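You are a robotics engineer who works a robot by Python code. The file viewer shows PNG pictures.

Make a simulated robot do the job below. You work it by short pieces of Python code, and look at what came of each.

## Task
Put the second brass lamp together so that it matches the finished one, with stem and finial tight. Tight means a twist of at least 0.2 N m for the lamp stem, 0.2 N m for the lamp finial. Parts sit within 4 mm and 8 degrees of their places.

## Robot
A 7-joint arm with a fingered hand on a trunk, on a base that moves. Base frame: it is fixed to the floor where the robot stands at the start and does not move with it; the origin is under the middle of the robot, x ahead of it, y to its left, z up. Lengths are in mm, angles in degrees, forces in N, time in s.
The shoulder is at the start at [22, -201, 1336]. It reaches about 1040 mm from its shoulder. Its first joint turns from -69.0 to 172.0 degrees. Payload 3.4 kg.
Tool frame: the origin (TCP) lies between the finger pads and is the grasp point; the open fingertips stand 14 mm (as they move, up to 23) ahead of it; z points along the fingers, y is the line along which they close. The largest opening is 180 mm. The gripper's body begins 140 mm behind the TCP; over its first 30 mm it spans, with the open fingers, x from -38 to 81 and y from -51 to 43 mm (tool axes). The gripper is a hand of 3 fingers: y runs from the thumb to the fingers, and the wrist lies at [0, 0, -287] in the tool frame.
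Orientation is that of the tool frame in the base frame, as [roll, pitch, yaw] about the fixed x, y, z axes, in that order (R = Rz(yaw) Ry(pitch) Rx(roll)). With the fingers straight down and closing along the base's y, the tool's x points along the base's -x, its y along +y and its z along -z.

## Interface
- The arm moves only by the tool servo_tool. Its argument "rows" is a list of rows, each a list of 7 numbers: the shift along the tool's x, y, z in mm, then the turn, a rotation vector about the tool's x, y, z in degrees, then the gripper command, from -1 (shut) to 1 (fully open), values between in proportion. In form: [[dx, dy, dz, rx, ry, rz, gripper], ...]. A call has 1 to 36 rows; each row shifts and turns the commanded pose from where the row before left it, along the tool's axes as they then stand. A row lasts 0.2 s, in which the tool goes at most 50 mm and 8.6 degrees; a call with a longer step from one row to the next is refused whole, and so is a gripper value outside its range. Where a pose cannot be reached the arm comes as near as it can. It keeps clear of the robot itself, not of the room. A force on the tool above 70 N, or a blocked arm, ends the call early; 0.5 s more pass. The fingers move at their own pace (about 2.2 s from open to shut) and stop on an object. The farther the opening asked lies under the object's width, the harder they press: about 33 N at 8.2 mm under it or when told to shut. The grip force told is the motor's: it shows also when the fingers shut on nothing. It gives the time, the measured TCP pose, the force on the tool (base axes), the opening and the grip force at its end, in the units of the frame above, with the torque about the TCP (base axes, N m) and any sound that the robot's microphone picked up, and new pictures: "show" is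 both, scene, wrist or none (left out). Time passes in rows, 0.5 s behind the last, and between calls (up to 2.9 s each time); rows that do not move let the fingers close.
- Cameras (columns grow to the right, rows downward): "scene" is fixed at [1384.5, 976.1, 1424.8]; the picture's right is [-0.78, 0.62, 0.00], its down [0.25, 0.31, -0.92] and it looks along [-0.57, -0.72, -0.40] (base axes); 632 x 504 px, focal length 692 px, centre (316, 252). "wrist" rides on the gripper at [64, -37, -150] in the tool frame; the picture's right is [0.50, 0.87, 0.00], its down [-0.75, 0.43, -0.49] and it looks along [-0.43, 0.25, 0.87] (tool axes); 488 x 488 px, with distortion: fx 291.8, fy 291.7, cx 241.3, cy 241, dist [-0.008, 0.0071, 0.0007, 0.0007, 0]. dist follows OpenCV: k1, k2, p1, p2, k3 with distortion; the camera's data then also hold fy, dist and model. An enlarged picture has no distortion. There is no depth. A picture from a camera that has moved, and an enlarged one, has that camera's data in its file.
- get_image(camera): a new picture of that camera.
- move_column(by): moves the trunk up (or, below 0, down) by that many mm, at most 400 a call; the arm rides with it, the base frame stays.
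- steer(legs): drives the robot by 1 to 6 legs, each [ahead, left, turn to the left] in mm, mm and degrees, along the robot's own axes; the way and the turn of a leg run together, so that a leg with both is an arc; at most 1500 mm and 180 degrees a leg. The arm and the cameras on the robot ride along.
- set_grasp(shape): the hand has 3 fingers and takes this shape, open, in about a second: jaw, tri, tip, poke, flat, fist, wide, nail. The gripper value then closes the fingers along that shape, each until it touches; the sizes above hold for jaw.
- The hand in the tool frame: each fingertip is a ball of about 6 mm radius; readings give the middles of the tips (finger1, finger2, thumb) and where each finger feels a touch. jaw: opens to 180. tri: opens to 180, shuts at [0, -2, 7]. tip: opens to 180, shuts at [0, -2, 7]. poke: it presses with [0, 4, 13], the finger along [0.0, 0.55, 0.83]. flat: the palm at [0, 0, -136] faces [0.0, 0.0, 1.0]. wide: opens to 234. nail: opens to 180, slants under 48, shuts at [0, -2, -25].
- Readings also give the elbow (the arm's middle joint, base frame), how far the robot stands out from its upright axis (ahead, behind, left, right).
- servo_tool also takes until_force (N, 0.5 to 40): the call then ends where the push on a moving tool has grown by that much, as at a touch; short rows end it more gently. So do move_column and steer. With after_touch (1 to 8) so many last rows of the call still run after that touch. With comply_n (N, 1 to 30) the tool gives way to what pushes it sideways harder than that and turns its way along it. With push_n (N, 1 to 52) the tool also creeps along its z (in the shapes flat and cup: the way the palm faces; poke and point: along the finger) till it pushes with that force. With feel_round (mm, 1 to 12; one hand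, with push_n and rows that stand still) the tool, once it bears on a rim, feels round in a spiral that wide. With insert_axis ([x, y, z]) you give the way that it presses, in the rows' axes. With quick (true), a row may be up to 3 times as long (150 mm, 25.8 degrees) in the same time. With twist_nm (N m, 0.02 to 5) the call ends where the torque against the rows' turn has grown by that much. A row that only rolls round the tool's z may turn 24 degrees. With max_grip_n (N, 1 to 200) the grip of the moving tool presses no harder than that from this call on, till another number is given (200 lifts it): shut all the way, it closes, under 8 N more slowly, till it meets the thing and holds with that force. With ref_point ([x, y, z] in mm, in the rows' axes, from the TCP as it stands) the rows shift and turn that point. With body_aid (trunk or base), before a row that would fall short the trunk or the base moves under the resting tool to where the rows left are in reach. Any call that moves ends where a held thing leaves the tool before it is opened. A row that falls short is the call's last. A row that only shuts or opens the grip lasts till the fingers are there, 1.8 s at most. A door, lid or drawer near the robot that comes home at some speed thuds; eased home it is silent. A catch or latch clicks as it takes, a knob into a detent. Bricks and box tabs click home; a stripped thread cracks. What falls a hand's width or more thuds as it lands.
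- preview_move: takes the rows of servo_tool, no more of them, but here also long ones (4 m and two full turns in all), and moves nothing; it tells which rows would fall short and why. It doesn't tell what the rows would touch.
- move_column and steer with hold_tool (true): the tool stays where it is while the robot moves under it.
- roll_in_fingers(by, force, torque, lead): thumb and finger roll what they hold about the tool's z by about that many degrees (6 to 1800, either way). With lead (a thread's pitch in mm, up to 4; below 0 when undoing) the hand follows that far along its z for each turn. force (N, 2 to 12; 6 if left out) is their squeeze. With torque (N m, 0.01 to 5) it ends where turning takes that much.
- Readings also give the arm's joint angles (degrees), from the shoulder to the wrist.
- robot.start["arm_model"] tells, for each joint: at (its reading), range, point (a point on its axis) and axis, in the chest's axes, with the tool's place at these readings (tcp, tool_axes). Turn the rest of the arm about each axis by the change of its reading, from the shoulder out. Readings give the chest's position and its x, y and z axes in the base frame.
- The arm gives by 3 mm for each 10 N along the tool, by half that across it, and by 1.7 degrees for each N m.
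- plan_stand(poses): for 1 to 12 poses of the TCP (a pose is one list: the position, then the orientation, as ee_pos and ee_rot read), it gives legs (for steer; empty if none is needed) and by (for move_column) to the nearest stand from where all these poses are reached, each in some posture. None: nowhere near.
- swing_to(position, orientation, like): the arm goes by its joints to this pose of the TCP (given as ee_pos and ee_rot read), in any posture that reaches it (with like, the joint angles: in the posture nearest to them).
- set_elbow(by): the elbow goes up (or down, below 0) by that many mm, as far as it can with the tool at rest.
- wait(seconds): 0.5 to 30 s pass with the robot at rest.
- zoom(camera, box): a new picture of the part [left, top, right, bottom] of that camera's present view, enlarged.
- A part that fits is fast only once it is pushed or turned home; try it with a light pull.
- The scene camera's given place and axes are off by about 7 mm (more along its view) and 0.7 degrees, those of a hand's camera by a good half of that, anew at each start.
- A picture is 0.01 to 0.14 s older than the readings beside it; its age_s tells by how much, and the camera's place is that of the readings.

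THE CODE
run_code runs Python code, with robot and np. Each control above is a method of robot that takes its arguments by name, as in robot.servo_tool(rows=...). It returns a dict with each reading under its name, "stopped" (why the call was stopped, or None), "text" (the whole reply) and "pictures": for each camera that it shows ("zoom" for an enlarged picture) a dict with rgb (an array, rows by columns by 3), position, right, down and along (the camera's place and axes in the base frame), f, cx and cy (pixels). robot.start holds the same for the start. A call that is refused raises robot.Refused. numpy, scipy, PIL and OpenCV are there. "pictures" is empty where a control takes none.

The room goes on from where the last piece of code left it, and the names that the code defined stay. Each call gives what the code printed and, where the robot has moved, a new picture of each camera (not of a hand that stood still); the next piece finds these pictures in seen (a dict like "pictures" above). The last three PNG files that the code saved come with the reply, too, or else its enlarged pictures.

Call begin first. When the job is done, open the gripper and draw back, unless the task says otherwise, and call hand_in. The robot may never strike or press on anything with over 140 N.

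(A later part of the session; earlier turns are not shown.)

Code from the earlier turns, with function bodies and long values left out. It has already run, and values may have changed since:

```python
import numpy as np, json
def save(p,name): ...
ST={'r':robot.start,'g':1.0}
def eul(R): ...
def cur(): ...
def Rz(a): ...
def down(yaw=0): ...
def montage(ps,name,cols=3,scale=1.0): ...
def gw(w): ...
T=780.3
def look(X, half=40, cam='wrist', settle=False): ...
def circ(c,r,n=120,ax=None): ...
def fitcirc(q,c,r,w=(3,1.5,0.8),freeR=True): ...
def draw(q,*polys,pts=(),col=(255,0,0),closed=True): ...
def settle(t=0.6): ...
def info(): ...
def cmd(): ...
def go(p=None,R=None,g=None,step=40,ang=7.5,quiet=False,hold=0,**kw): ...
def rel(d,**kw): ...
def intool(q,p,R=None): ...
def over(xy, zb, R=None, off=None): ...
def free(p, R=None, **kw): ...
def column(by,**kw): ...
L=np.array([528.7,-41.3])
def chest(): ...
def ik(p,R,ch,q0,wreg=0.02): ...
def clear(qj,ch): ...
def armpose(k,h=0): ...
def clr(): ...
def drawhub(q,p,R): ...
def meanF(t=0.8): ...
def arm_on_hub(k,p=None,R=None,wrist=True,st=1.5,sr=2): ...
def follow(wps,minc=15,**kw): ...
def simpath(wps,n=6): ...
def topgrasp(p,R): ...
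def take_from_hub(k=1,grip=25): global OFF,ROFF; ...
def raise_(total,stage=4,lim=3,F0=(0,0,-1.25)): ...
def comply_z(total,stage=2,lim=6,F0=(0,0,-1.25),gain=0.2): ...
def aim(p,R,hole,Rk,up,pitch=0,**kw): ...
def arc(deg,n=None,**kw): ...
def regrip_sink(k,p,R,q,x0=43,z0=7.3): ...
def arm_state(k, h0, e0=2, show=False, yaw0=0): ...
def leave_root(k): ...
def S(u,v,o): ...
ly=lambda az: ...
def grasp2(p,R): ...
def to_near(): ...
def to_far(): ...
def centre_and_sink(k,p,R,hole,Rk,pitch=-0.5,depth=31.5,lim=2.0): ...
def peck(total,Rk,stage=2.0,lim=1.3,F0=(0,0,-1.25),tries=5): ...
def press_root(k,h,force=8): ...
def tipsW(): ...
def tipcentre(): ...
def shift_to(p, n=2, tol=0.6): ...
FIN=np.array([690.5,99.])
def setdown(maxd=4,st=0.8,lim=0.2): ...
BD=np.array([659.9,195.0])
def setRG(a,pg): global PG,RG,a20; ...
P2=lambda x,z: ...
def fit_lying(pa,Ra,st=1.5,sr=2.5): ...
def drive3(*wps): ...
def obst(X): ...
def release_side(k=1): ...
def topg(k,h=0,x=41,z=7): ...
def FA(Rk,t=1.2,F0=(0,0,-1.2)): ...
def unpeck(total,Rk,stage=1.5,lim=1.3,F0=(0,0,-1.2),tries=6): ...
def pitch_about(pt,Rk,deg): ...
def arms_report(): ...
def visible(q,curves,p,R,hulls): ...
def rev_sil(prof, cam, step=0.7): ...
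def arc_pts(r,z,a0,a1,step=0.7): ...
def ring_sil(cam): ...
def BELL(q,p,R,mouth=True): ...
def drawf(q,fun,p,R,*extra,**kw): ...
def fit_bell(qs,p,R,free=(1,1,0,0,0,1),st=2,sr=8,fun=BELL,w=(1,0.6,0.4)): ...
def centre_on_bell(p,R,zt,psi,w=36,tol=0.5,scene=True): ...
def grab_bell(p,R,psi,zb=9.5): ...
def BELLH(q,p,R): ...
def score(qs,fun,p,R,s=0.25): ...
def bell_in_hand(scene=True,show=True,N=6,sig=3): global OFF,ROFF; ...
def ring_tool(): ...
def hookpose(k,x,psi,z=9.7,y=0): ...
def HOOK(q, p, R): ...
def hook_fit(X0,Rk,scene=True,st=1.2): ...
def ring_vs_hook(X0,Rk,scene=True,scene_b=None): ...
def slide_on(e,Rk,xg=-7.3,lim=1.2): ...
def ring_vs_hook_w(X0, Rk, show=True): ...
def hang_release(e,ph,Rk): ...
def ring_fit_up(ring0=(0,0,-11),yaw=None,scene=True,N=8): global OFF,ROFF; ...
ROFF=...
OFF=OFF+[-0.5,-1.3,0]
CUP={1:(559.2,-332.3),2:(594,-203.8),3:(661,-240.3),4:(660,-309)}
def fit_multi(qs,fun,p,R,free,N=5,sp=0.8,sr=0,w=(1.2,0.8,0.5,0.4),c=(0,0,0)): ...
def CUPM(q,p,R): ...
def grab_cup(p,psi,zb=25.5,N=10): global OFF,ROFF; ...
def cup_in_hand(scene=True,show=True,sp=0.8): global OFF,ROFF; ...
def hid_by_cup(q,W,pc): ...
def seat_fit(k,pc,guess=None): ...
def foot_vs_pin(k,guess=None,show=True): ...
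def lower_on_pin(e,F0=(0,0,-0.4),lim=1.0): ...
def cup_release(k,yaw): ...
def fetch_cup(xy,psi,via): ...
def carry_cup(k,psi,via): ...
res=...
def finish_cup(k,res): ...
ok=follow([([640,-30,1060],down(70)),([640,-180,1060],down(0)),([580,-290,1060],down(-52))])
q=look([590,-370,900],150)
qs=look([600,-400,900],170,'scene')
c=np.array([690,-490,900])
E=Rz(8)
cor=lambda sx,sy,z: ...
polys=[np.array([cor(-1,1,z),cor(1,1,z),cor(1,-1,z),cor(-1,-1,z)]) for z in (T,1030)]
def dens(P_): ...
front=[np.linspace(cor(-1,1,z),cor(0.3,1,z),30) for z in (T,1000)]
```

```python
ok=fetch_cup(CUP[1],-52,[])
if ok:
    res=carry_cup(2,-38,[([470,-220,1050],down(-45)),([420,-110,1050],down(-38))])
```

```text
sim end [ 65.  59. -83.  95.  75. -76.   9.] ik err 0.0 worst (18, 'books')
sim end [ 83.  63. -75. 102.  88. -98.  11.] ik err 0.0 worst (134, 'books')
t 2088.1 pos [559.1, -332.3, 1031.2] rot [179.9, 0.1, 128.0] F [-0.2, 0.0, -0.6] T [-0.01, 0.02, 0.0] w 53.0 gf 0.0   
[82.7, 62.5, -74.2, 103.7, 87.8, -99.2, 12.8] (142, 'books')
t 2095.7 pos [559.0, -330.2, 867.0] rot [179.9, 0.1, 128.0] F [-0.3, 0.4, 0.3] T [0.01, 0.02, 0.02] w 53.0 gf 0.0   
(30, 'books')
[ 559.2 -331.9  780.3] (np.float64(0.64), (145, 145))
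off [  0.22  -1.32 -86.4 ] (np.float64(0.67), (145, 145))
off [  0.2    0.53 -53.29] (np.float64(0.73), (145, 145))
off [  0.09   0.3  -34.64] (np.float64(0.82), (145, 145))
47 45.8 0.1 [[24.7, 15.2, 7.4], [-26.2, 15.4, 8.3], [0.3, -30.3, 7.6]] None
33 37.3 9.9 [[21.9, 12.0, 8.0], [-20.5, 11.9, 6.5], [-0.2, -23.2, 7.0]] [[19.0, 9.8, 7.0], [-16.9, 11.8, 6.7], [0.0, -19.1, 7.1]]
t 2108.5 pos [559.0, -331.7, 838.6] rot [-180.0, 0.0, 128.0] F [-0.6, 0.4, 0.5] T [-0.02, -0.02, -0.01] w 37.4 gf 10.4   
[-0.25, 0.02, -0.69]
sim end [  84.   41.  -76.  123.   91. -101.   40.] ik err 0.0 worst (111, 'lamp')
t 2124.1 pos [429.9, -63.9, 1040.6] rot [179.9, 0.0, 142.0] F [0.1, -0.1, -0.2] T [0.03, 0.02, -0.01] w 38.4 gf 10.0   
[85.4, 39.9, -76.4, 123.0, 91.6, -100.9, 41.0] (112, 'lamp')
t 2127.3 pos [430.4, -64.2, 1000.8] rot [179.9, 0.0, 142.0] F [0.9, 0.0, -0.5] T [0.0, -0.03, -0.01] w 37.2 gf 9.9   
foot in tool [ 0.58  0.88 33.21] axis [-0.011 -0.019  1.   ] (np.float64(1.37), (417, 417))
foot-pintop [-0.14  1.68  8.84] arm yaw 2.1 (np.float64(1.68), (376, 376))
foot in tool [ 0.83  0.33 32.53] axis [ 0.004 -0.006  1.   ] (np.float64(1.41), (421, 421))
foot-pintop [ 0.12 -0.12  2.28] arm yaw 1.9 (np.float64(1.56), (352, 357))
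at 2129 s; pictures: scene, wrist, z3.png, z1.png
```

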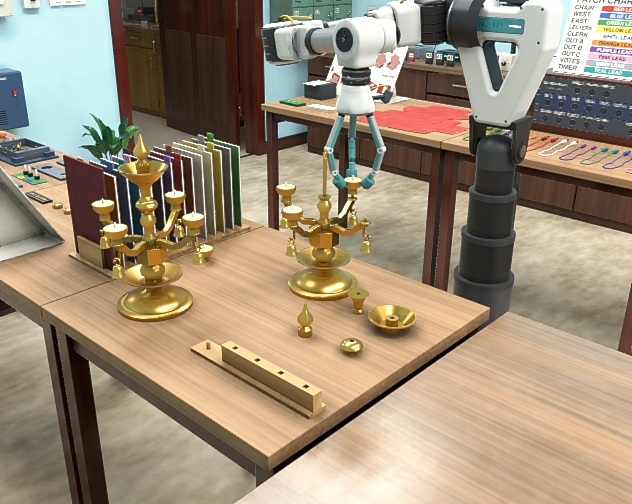

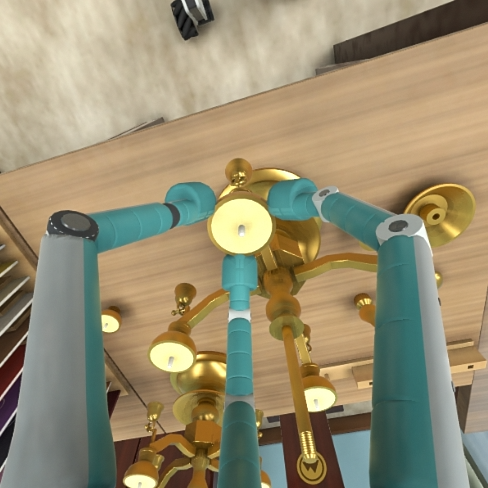

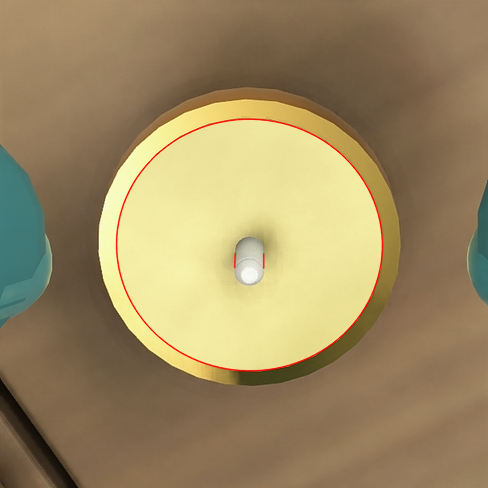

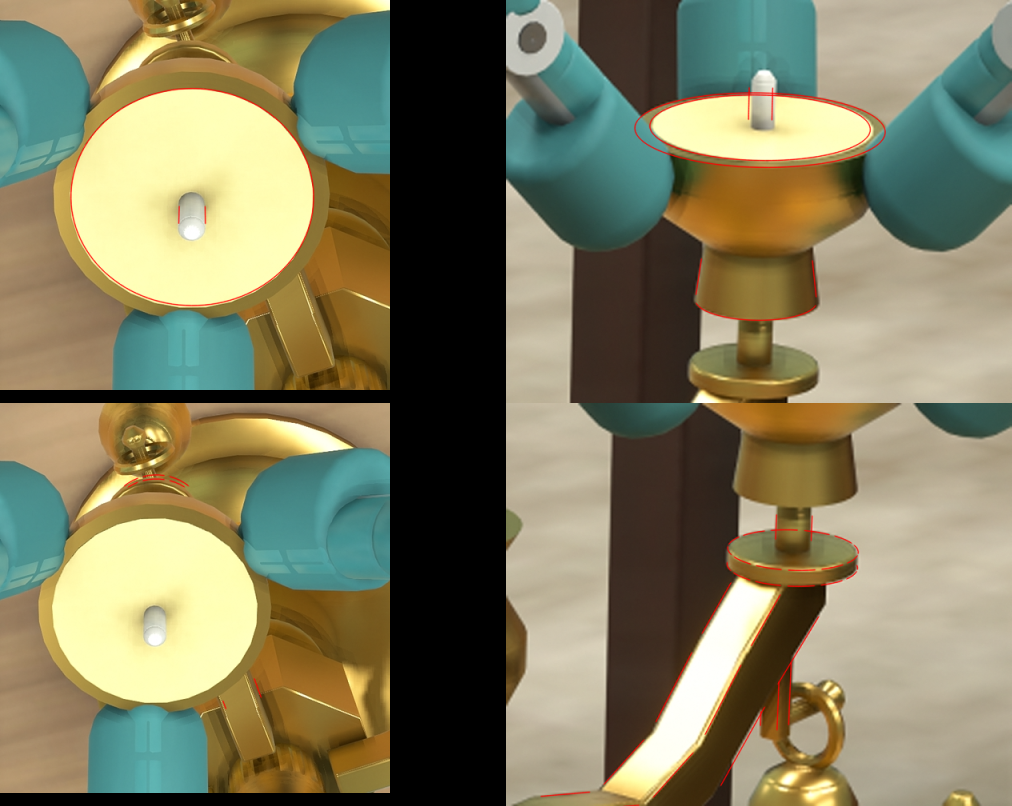

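```python
e,g_=res; res=(e+np.array([-0.5,-0.2,0]),g_)
ok=finish_cup(2,res)
```

```text
-0.8 [ 0.1 -0.1 -0.1]; 0.7 [ 0.3  0.1 -0.5]; 2.2 [-0.   0.1 -0.2]; 3.7 [-0.1  0.1 -0.1]; 5.2 [ 0.   0.2 -0.2]; 6.7 [-0.  -0.2 -0.4]; 8.2 [-0.1  0.  -0.2]; 9.7 [-0.1  0.2 -0.4]; 11.2 [-0.1 -0.   1.5]; 
depth 11.2
[-0.1  0.  -0.5]; [ 0.   0.1 -0.6]; [0.6 0.4 0.4]; [0.16, -0.86, 0.4]
42 42.5 0.1 [None, None, [0.0, -20.4, 6.6]] [-0.03, -0.54, 0.31]
47 46.1 0.1 None [-0.11, -0.09, 0.05]
56 55.4 0.0 None [0.24, -0.07, 0.02]
t 2154.2 pos [430.2, -63.4, 1026.5] rot [179.9, 0.0, 142.0] F [-0.1, 0.4, -0.5] T [0.01, 0.01, -0.01] w 55.4 gf 0.1   
cup in arm frame [78.6  1.4 38.9] [ 0.017 -0.004  1.   ] (np.float64(1.4), (481, 483))
at 2155 s; pictures: scene, wrist, z2.png, z1.png
```

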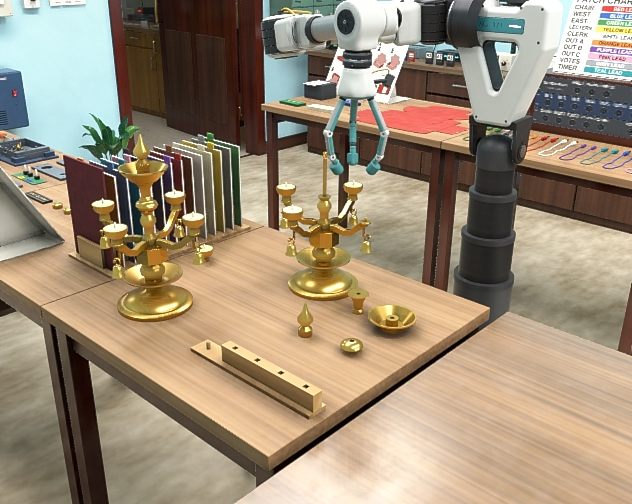

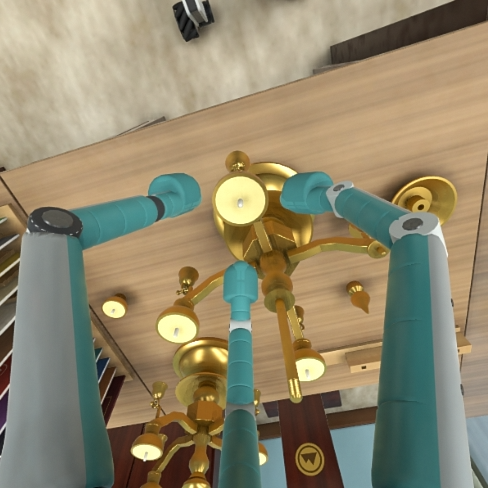

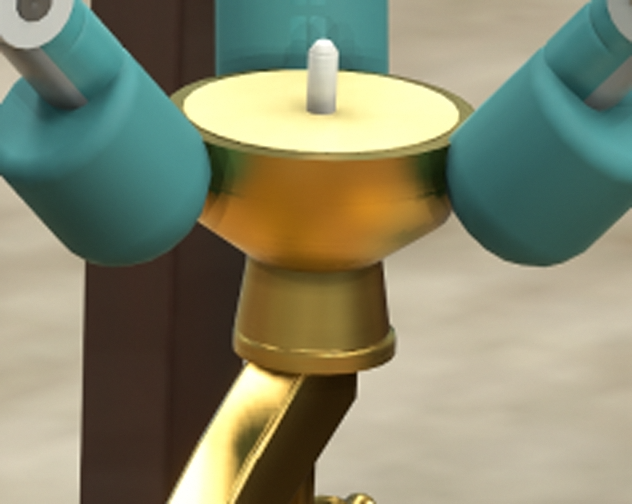

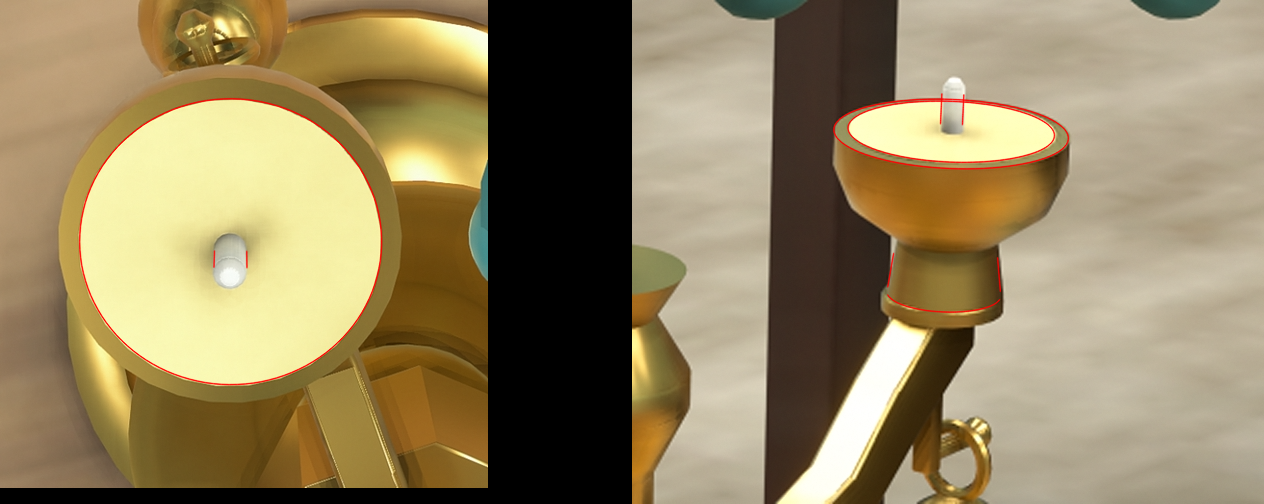

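```python
ok=fetch_cup(CUP[4],-52,[([420,-100,1050],down(-40)),([470,-220,1050],down(-45))])
if ok:
    res=carry_cup(1,-38,[([665,-150,1055],down(-45)),([670,0,1055],down(-40)),([590,90,1055],down(-38))])
```

```text
sim end [ 69.  43. -81.  67.  78. -78.  -3.] ik err 0.1 worst (27, 'books')
sim end [ 86.  47. -76.  76.  84. -99.   1.] ik err 0.1 worst (102, 'lamp')
t 2161.2 pos [660.3, -309.1, 1030.1] rot [179.8, 0.2, 128.1] F [-0.7, 0.7, 0.1] T [0.0, -0.06, 0.0] w 53.9 gf 0.0   
[85.0, 47.1, -75.5, 78.0, 83.4, -98.8, 2.0] (143, 'fin')
t 2168.8 pos [659.1, -309.0, 868.0] rot [179.8, 0.2, 128.2] F [-0.1, -0.1, 0.5] T [-0.01, 0.03, 0.02] w 53.9 gf 0.1   
(38, 'books')
[ 660.7 -310.2  780.3] (np.float64(0.67), (145, 145))
off [  1.05  -1.56 -87.21] (np.float64(0.69), (145, 145))
off [ -0.72  -0.52 -54.62] (np.float64(0.74), (145, 145))
off [ -1.27   0.42 -30.28] (np.float64(0.81), (145, 145))
47 47.4 0.0 [[26.5, 16.0, 6.4], [-25.5, 14.8, 6.9], [-0.4, -30.1, 6.4]] None
33 38.9 10.1 [[21.4, 11.8, 7.0], [-21.0, 12.9, 7.4], [0.4, -24.3, 7.5]] [[17.5, 11.5, 7.1], [-18.5, 10.5, 7.0], [0.1, -19.4, 6.3]]
t 2182.3 pos [659.4, -309.6, 837.1] rot [179.8, 0.1, 128.1] F [0.3, 0.6, -0.2] T [0.0, -0.02, 0.02] w 38.9 gf 9.8   
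[0.09, -0.15, -0.64]
sim end [  83.   20.  -75.   96.   84. -103.   33.] ik err 0.0 worst (110, 'lamp')
t 2199.6 pos [506.9, 56.8, 1041.8] rot [-179.7, -0.1, 142.2] F [0.4, -0.2, -0.9] T [0.01, 0.01, -0.01] w 38.5 gf 10.3   
[86.8, 19.8, -78.7, 96.3, 87.1, -100.4, 33.9] (115, 'lamp')
t 2202.9 pos [505.8, 58.1, 998.3] rot [-179.7, -0.1, 142.2] F [-0.4, 0.1, -0.4] T [0.0, 0.02, -0.01] w 38.5 gf 10.0   
foot in tool [ 0.39 -0.11 31.8 ] axis [0.009 0.007 1.   ] (np.float64(1.58), (426, 427))
foot-pintop [-0.12  0.14  8.01] arm yaw 1.8 (np.float64(1.14), (413, 418))
foot in tool [ 0.6  -0.06 31.55] axis [0.004 0.007 1.   ] (np.float64(1.61), (427, 429))
foot-pintop [-0.6   0.37  2.97] arm yaw 1.5 (np.float64(1.04), (368, 395))
at 2205 s; pictures: scene, wrist, z3.png, z1.png
```

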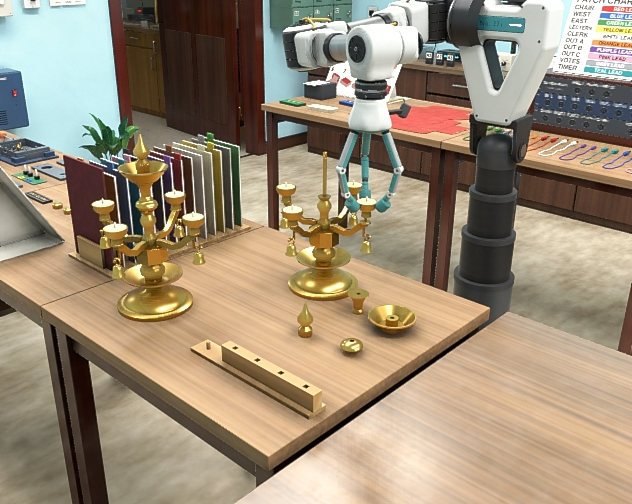

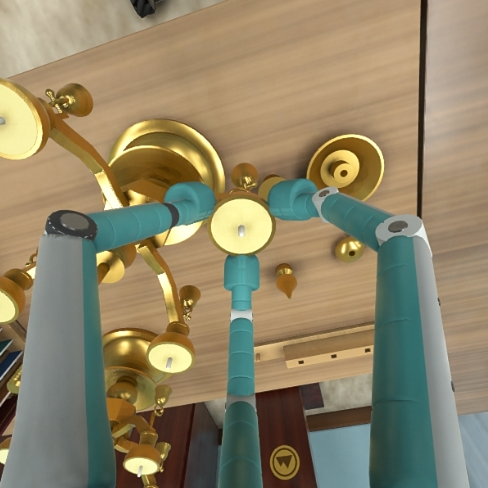

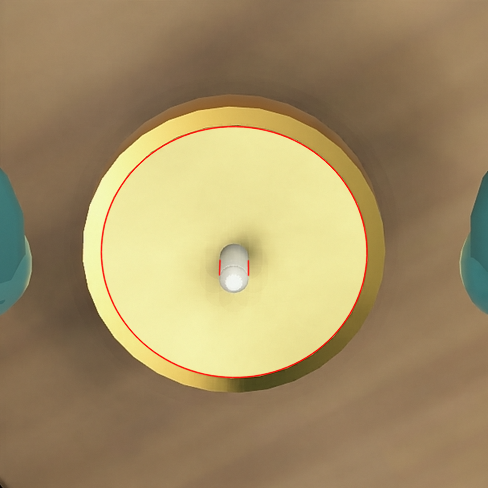

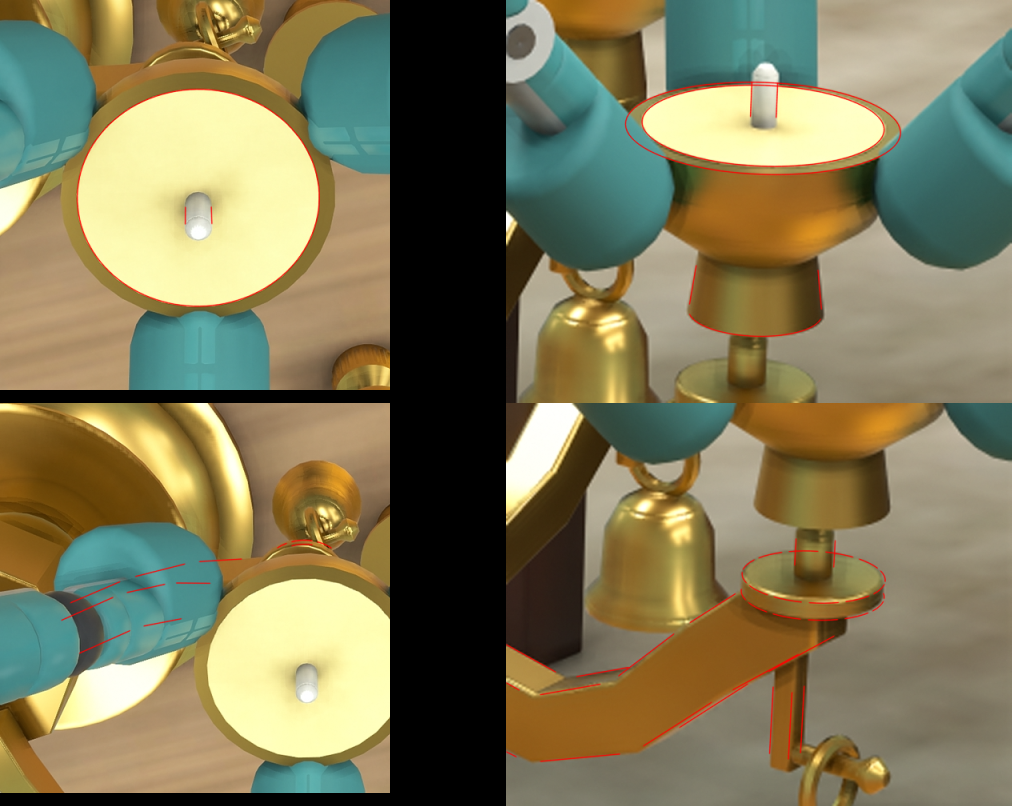

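```python
e,g_=res; res=(e+np.array([-0.3,0.25,0]),g_)
ok=finish_cup(1,res)
```

```text
-1.5 [-0.2 -0.1  0. ]; 0.0 [-0.2  0.  -0.3]; 1.5 [-0.  -0.1  0. ]; 3.0 [-0.2 -0.1 -0.1]; 4.5 [ 0.  -0.1 -0.5]; 6.0 [-0.   0.4 -0.3]; 7.5 [-0.   0.4 -0.1]; 9.0 [-0.1  0.1 -0.1]; 10.5 [-0.1  0.1  1.2]; 
depth 10.534925577223362
[-0.2 -0.1 -0.8]; [ 0.2  0.1 -0.9]; [ 0.5  0.3 -0.3]; [0.03, 0.55, -0.37]
42 42.4 0.0 [[18.8, 10.5, 7.8], None, [1.2, -20.5, 5.8]] [-0.43, 0.38, 0.01]
47 46.0 0.2 None [-0.25, -0.21, -0.09]
56 56.1 0.1 None [-0.11, -0.08, 0.06]
t 2229.7 pos [509.0, 56.9, 1026.4] rot [-179.8, -0.1, 142.2] F [-0.1, 0.6, -0.3] T [-0.01, 0.0, -0.02] w 56.1 gf 0.0   
cup in arm frame [78.5  0.9 38.9] [ 0.015 -0.009  1.   ] (np.float64(1.41), (486, 487))
at 2230 s; pictures: scene, wrist, z2.png, z1.png
```

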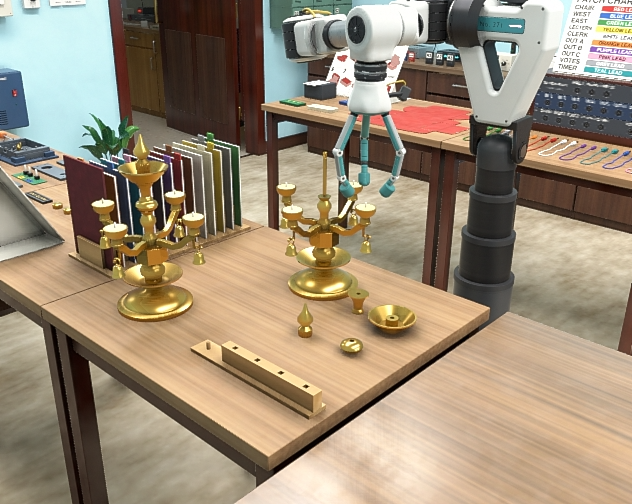

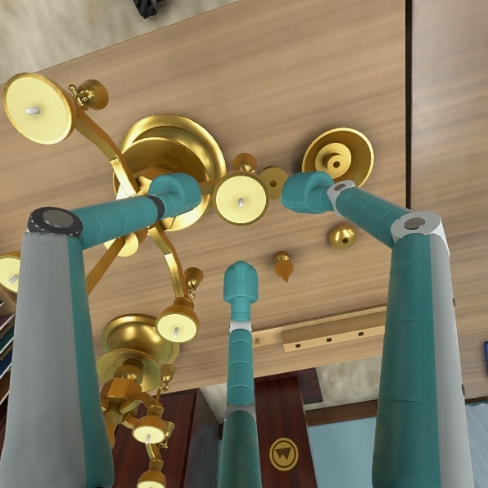

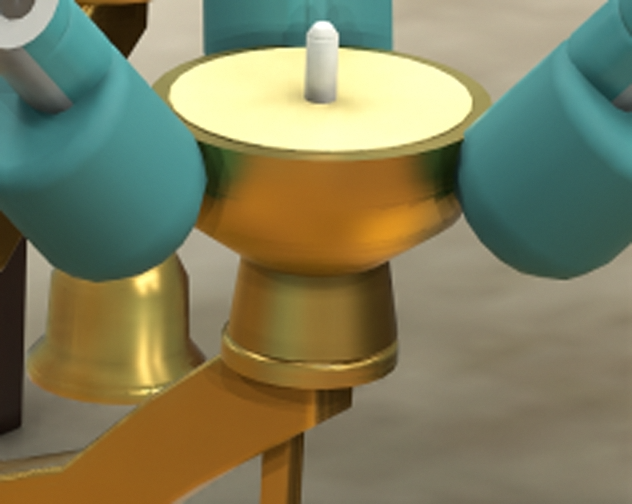

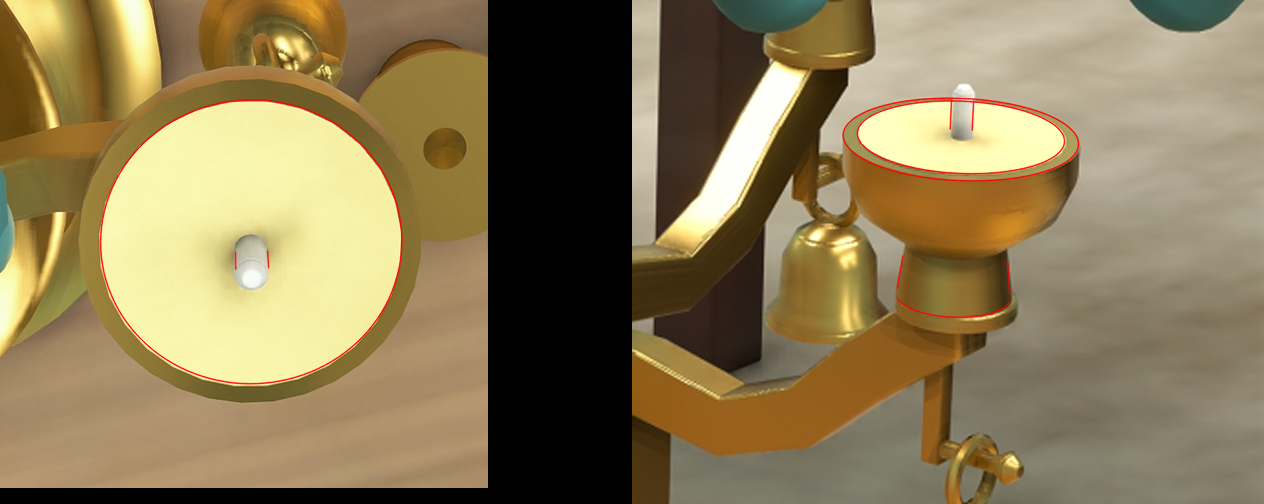

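```python
r=go([520,90,1060],step=10,quiet=True); r=go([620,170,1040],step=15,quiet=True)
ok=drive3((0,-70,10),(0,-70,35)); info()
ch=chest(); print(ST['r']['trunk travel left (down, up)'])
q0=np.array(ST['r']['joint angles'])
for dz in (0,120):
    c2=(ch[0],ch[1]+[0,0,dz])
    for nm,p_ in (('bead',[*BD,T+15]),('top',[*L,T+370]),('low',[*L,T+215]),('fin',[*FIN,T+15])):
        qj,e=ik(np.array(p_,float),down(-38),c2,q0); print(dz,nm,qj.round(),round(e,1),clear(qj,c2))
```

```text
[-3.2, -67.0, 10.1] [620.6, 168.8, 1041.5] [179.9, 0.0, 141.7] [88.6, -2.6, -79.5, 62.7, 82.9, -98.2, 23.1] [427.7, -143.1, 1283.8] None (166, 'lamp')
[-3.0, -65.9, 34.9] [621.6, 168.0, 1040.8] [179.8, -0.1, 141.8] [84.7, 34.0, -75.3, 90.8, 84.6, -101.1, 38.7] [516.9, -178.6, 1265.9] None (152, 'lamp')
tips [[29.6, 16.6, 6.0], [-30.1, 17.3, 6.4], [-0.2, -34.4, 6.8]] touch None w 56.1 gf 0.1 J [84.7, 34.0, -75.3, 90.7, 84.5, -101.2, 38.8] elbow [516.9, -178.6, 1265.9]
[-399.0, 143.0]
0 bead [ 69.  24. -85.  65.  73. -79.  25.] 0.0 (7, 'lamp')
0 top [  92.   66.  -66.  126.  106. -109.   47.] 0.0 (195, 'lamp')
0 low [ 77.  69. -76. 131.  87. -94.  44.] 0.0 (40, 'lamp')
0 fin [ 67.  36. -83.  75.  74. -78.  22.] 0.0 (17, 'lamp')
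120 bead [ 63.  12. -88.  41.  74. -66.  15.] 0.0 (63, 'lamp')
120 top [ 80.  69. -74. 131.  91. -97.  45.] 0.0 (195, 'lamp')
120 low [ 66.  67. -84. 127.  72. -82.  44.] 0.0 (40, 'lamp')
120 fin [ 60.  27. -86.  56.  73. -66.  15.] 0.0 (39, 'lamp')
at 2244 s; pictures: scene, wrist
```

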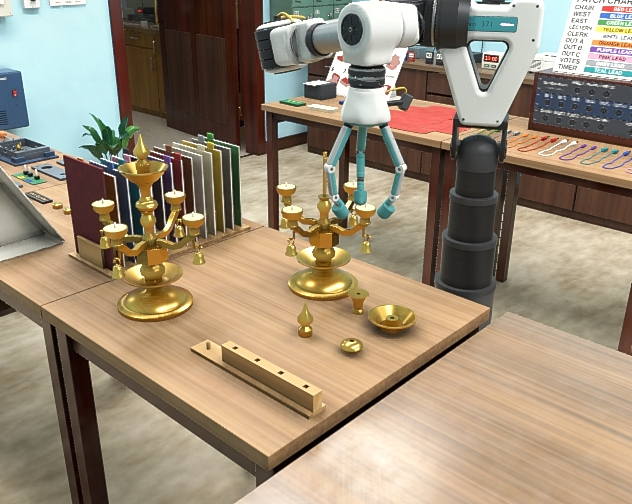

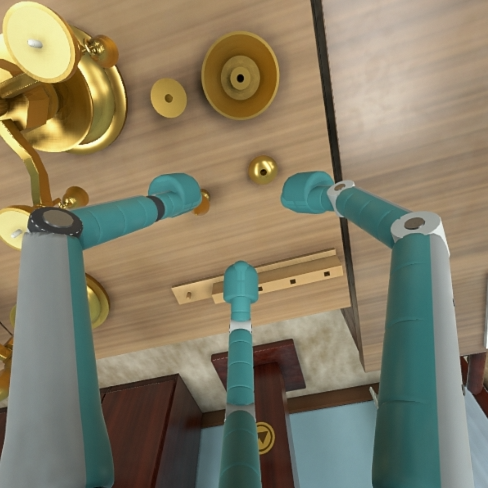

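```python
column(120)
wps=[([*BD,1000],down(-38)),([*BD,T+75],down(-38))]
w=simpath(wps+[([*BD,T+14],down(-38))])
if w[0]>25:
    go(g=gw(54),quiet=True,max_grip_n=200); ok=follow(wps)
    q=look([*BD,T+15],32); c,_,n=fitcirc(q,[*BD,T+20.3],4.55,w=(3,1.5,0.5),freeR=False); print(c,n,c-q['tool'][0]); save(draw(q,circ(c,4.55),circ(c-[0,0,10],21)),'z1.png')
```

```text
column [-519.0, 23.0] [622.4, 168.8, 1161.7] None
sim end [ 57.   9. -71.  35.  61. -71.  10.] ik err 0.1 worst (57, 'lamp')
sim end [ 58.  16. -69.  53.  59. -80.  17.] ik err 0.0 worst (69, 'lamp')
t 2253.8 pos [659.6, 195.9, 855.8] rot [179.8, -0.1, 141.8] F [-1.1, 0.9, -0.3] T [0.0, 0.01, -0.05] w 53.9 gf 0.0   
[59.9, 17.2, -74.4, 54.3, 62.9, -77.8, 19.3] (76, 'lamp')
[660.03 195.77 800.6 ] 120 [  0.27402671   0.1997598  -54.423551  ]
at 2254 s; pictures: scene, wrist, z1.png
```

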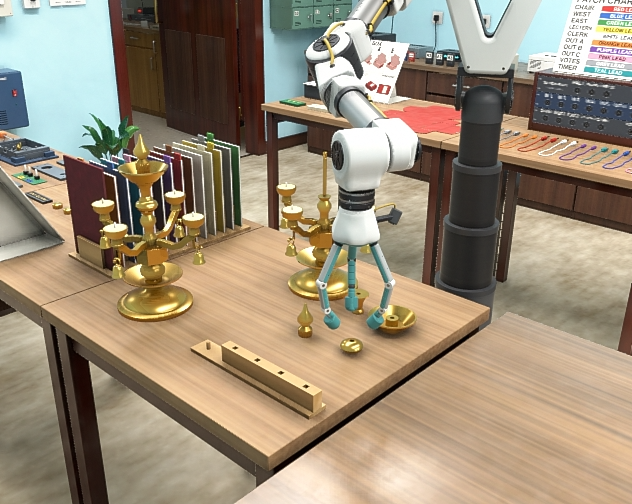

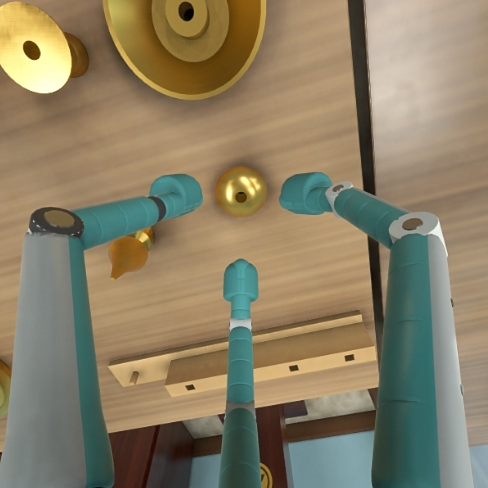

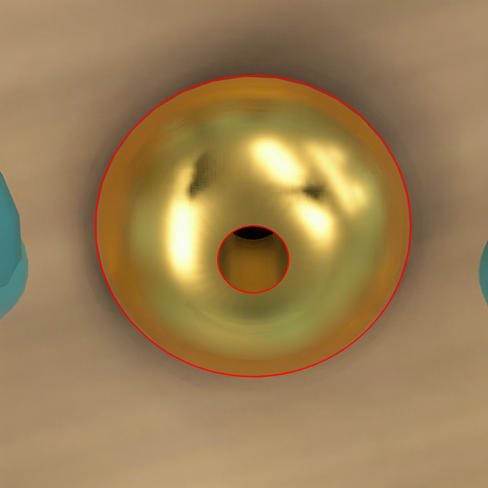

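```python
BD=c[:2].copy()
r=rel([0.25,0.2,-45],step=4,until_force=3.5,alpha=0,hold=2,quiet=True); settle(); print(clr())
q=look([*BD,T+15],32); c,_,n=fitcirc(q,[*BD,T+20.3],4.55,w=(3,1.5,0.5),freeR=False); e=c-q['tool'][0]; print(e.round(2),n)
rel([0.8*e[0],0.8*e[1],0],alpha=0,quiet=True,hold=1)
r=rel([0,0,T+17-cur()[0][2]],step=2,until_force=3.5,alpha=0,hold=2,quiet=True)
for i in range(7):
    r=rel([0,0,-0.8],alpha=0,quiet=True,hold=4); F=np.array(r['mean force']); print(F.round(1),r['ee_pos'][2],end='; ')
    if F[2]>0.6: break
print(clr())
q=look([*BD,T+15],32); c,_,n=fitcirc(q,[*BD,T+20.3],4.55,w=(3,1.5,0.5),freeR=False); e=c-q['tool'][0]; print(e.round(2),n)
rel([0.8*e[0],0.8*e[1],0.2],alpha=0,quiet=True,hold=1)
for w in (46,30): r=go(g=gw(w),hold=3,max_grip_n=12,alpha=0,quiet=True)
info(); r=rel([0,0,14],step=2,alpha=0,hold=4); print(r.get('mean force'))
q=look(cur()[0]+[0,0,-2],32); qs=look(cur()[0]+[0,0,-4],32,'scene'); montage([q,qs],'z1.png',cols=2)
```

```text
(60, 'lamp')
[-1.03  1.31 -8.77] 120
[ 0.2  0.4 -0.3] 797.4; [-0.1  0.1  0.1] 795.5; [-0.3  0.  -0. ] 795.4; [0.1 0.  0.4] 794.7; [0.  0.5 2.2] 794.6; (62, 'lamp')
[ 0.03 -0.18  6.12] 120
tips [[19.2, 11.6, 6.8], [-19.7, 12.0, 7.5], [0.8, -22.6, 5.5]] touch [[16.7, 8.6, 6.4], [-17.9, 9.4, 7.1], [0.3, -18.2, 4.6]] w 35.7 gf 12.4 J [58.0, 9.4, -75.3, 37.3, 63.1, -69.9, 11.7] elbow [422.3, -58.4, 1215.3]
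t 2272.5 pos [660.5, 195.3, 807.5] rot [179.8, -0.1, 141.8] F [-0.6, -0.3, -1.2] T [0.03, -0.02, 0.01] w 35.7 gf 12.2   
[0.13, -0.2, -1.41]
at 2273 s; pictures: scene, wrist, z1.png
```

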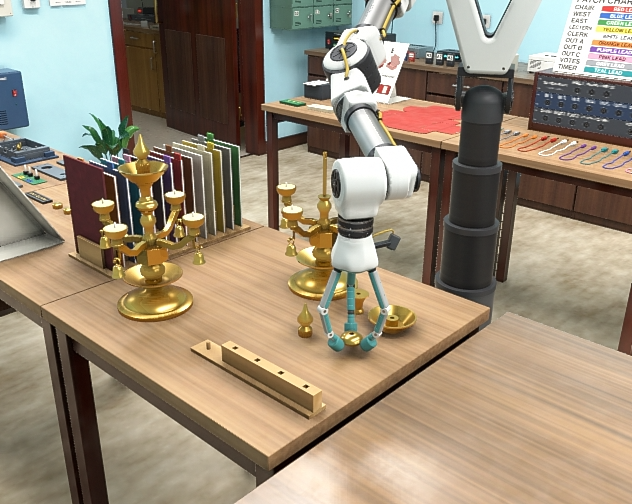

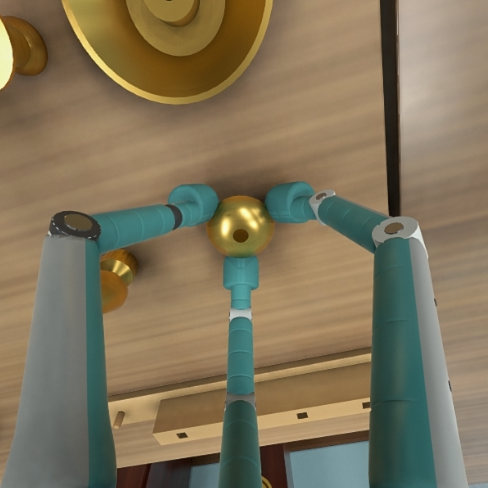

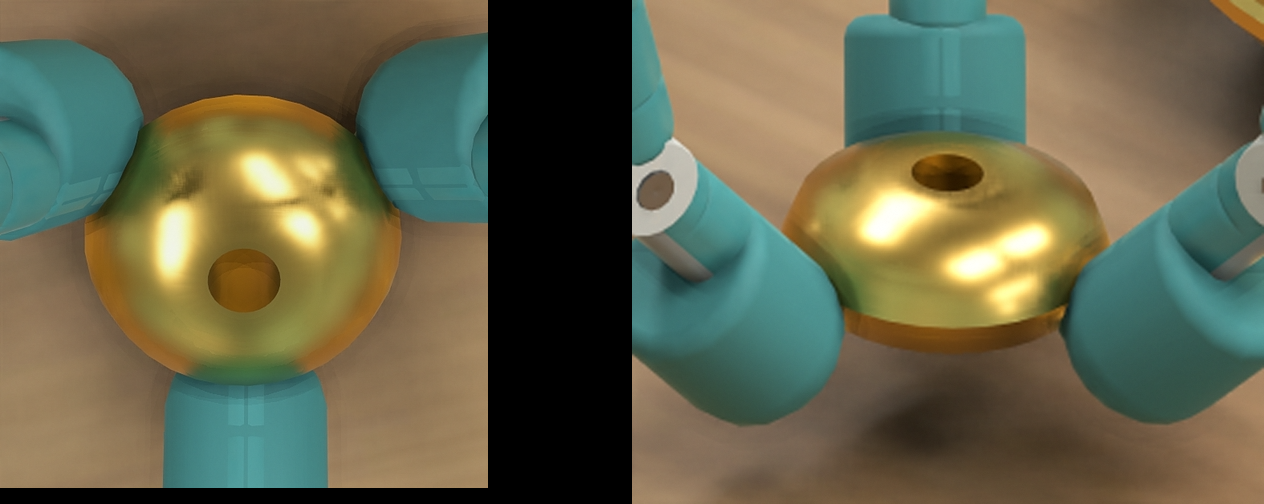

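```python
def BEADM(q,p,R):
    cam=R.T@(np.array(q['position'])-p); a=np.arctan2(cam[1],cam[0]); el=np.arctan2(cam[2]-10,np.hypot(*cam[:2]))
    out=[arc_pts(4.55,20.2,a-np.pi,a+np.pi,0.3)]
    out.append(arc_pts(21,10.1,a-np.pi,a+np.pi,1.0) if el>0.8 else arc_pts(21,10.1,a-0.7,a+0.7,0.5))
    return out
def part_in_hand(fun,zc,half,show=True,sp=0.8,sr=1.5,N=5,free=(1,1,1,1,1,0)):
    global OFF,ROFF
    pt,Rt=cur(); p,R=pt+Rt@OFF,Rt@ROFF
    qs=[look(p+R@[0,0,zc],half),look(p+R@[0,0,zc],half,'scene')]
    p,R,n=fit_multi(qs,fun,p,R,free,N=N,sp=sp,sr=sr,c=(0,0,zc)); OFF,ROFF=intool(qs[0],p,R)
    print('base in tool',OFF.round(2),'axis',R[:,2].round(3),n)
    ims=[drawf(x,fun,p,R) for x in qs]
    if show: montage(ims,'z1.png',cols=2)
    return p,R,ims
pt,Rt=cur(); OFF,ROFF=np.array([0,0,13.0]),Rt.T
p,R,ims_=part_in_hand(BEADM,12,28,sp=1.0,N=8)
r=go([*BD,1140],step=8,quiet=True)
camdir=np.array([np.cos(np.radians(172)),np.sin(np.radians(172)),0])
ok=follow([([600,60,1145],down(-38)),(over(np.array(L)-16*camdir[:2],T+293+45),down(-38))])
p,R,ims2=part_in_hand(BEADM,12,28,show=False)
qa=look([*L,T+255],42); qb=look([*L,T+250],60,'scene'); qc=look([*L,T+288],16,'scene'); qd=look([*L,T+290],14)
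montage([draw(x,circ([*L,T+201],13),circ([*L,T+293],3)) for x in (qa,qb,qd,qc)],'z2.png',cols=2)
```

```text
base in tool [-0.58  0.02 12.56] axis [-0.005  0.003  1.   ] (np.float64(2.09), (329, 329))
sim end [  61.   65.  -55.  128.   85. -103.   41.] ik err 0.0 worst (176, 'lamp')
t 2286.7 pos [543.4, -42.1, 1131.7] rot [180.0, 0.0, 142.2] F [-1.3, -0.2, -1.6] T [0.0, 0.0, 0.02] w 35.7 gf 12.0   
[69.2, 65.6, -65.1, 128.2, 86.6, -100.0, 43.1] (178, 'lamp')
base in tool [-0.94 -0.99 12.2 ] axis [-0.012  0.011  1.   ] (np.float64(2.0), (277, 285))
at 2287 s; pictures: scene, wrist, z1.png, z2.png
```

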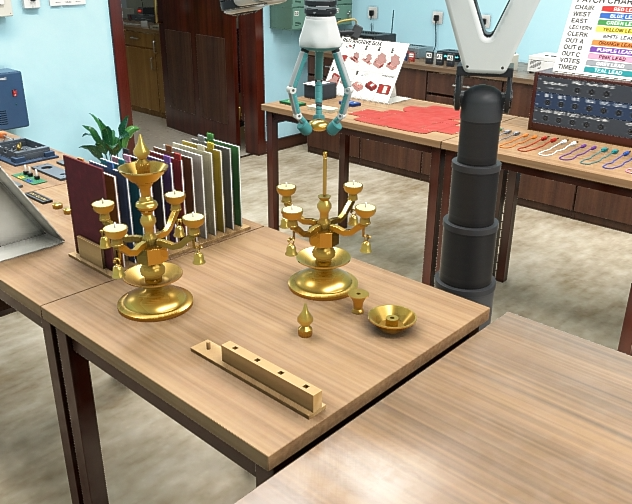

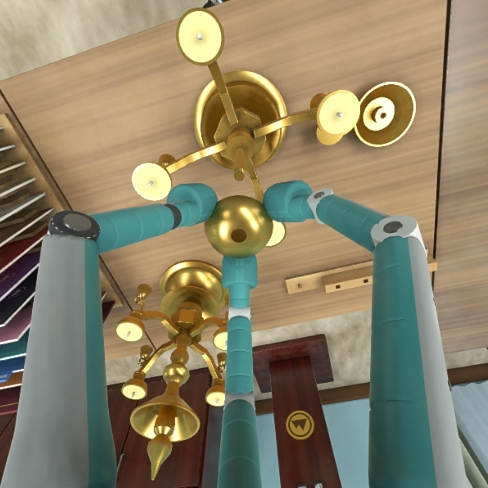

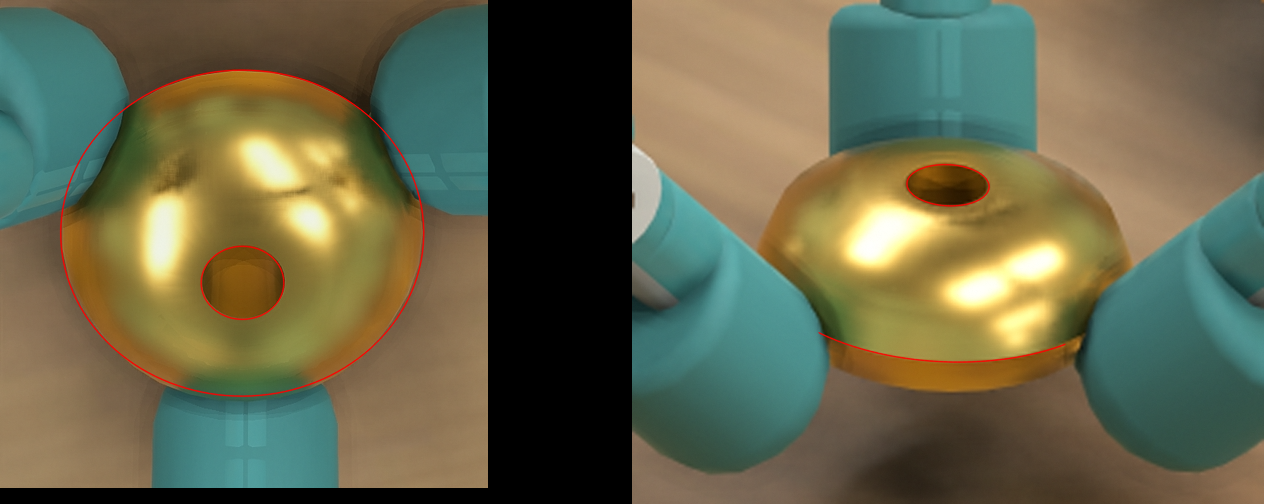

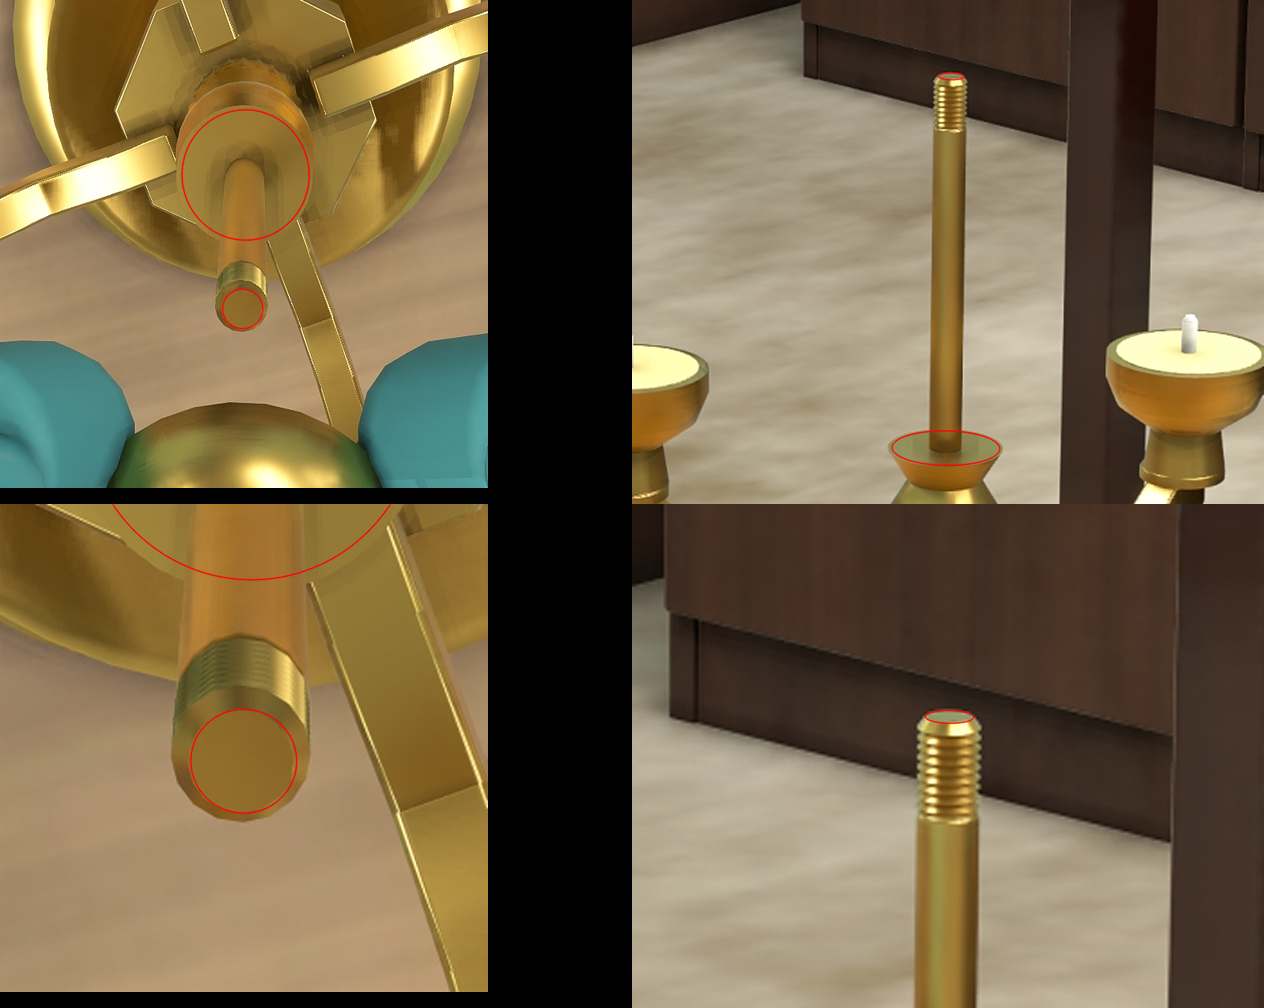

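```python
def hid(q,W,pc,discs):
    o=np.array(q['position']); h=np.zeros(len(W),bool)
    for z,r in discs:
        t=(pc[2]+z-o[2])/(W[:,2]-o[2]); X=o+t[:,None]*(W-o); h|=(t<1)&(np.linalg.norm(X[:,:2]-pc[:2],axis=1)<r)
    return h
ZTOP=201  # top of the stack on the rod
def rod_fit(pc,discs,ring=(13.7,201)):
    def RODM(q,p,R):
        cam=R.T@(np.array(q['position'])-p); a=np.arctan2(cam[1],cam[0])
        if 'tool' in q: cv=[arc_pts(ring[0],ring[1],a-np.pi,a+np.pi,0.4)]+rev_sil([(3.95,ring[1]+3),(3.95,279)],cam,1.5)
        else: cv=rev_sil([(3.95,265),(3.95,279)],cam,0.3)+rev_sil([(4,281),(4,291)],cam,0.3)
        out=[]
        for c in cv:
            v=~hid(q,c@R.T+p,pc,discs)
            if v.sum()>=3: out.append(c[v])
        return out
    qs=[look([*L,T+ring[1]+10],ring[0]+14),look([*L,T+288],22,'scene')]
    p,R,n=fit_multi(qs,RODM,np.array([*L,T]),np.eye(3),(1,1,0,0,0,0),N=5,sp=0.8,w=(1,0.6,0.4)); return p,n,[drawf(x,RODM,p,R) for x in qs]
def part_vs_rod(fun,zc,half,discs,ring,**kw):
    p,R,a=part_in_hand(fun,zc,half,show=False,**kw); pr,n,b=rod_fit(p,discs,ring); e=p-(pr+[0,0,293]); print('rod',(pr[:2]-L).round(2),n,'base-rodtop',e.round(2))
    montage(a+b,'z1.png',cols=2,scale=0.8); return e,p,R
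BDISC=((20,9),(15,19),(10,22),(5,19),(0,10))
r=free(over(L,T+293+8),step=5,until_force=4)
e,p,R=part_vs_rod(BEADM,12,28,BDISC,(13.7,201))
```

```text
t 2289.6 pos [529.2, -41.2, 1092.8] rot [180.0, 0.0, 142.2] F [-0.6, -0.3, -1.6] T [0.0, 0.01, 0.01] w 35.7 gf 11.8   
base in tool [-0.71 -1.12 11.3 ] axis [-0.019  0.015  1.   ] (np.float64(1.81), (278, 279))
rod [-0.34 -0.47] (np.float64(1.25), (287, 287)) base-rodtop [ 0.77 -0.14  7.66]
at 2290 s; pictures: scene, wrist, z1.png
```

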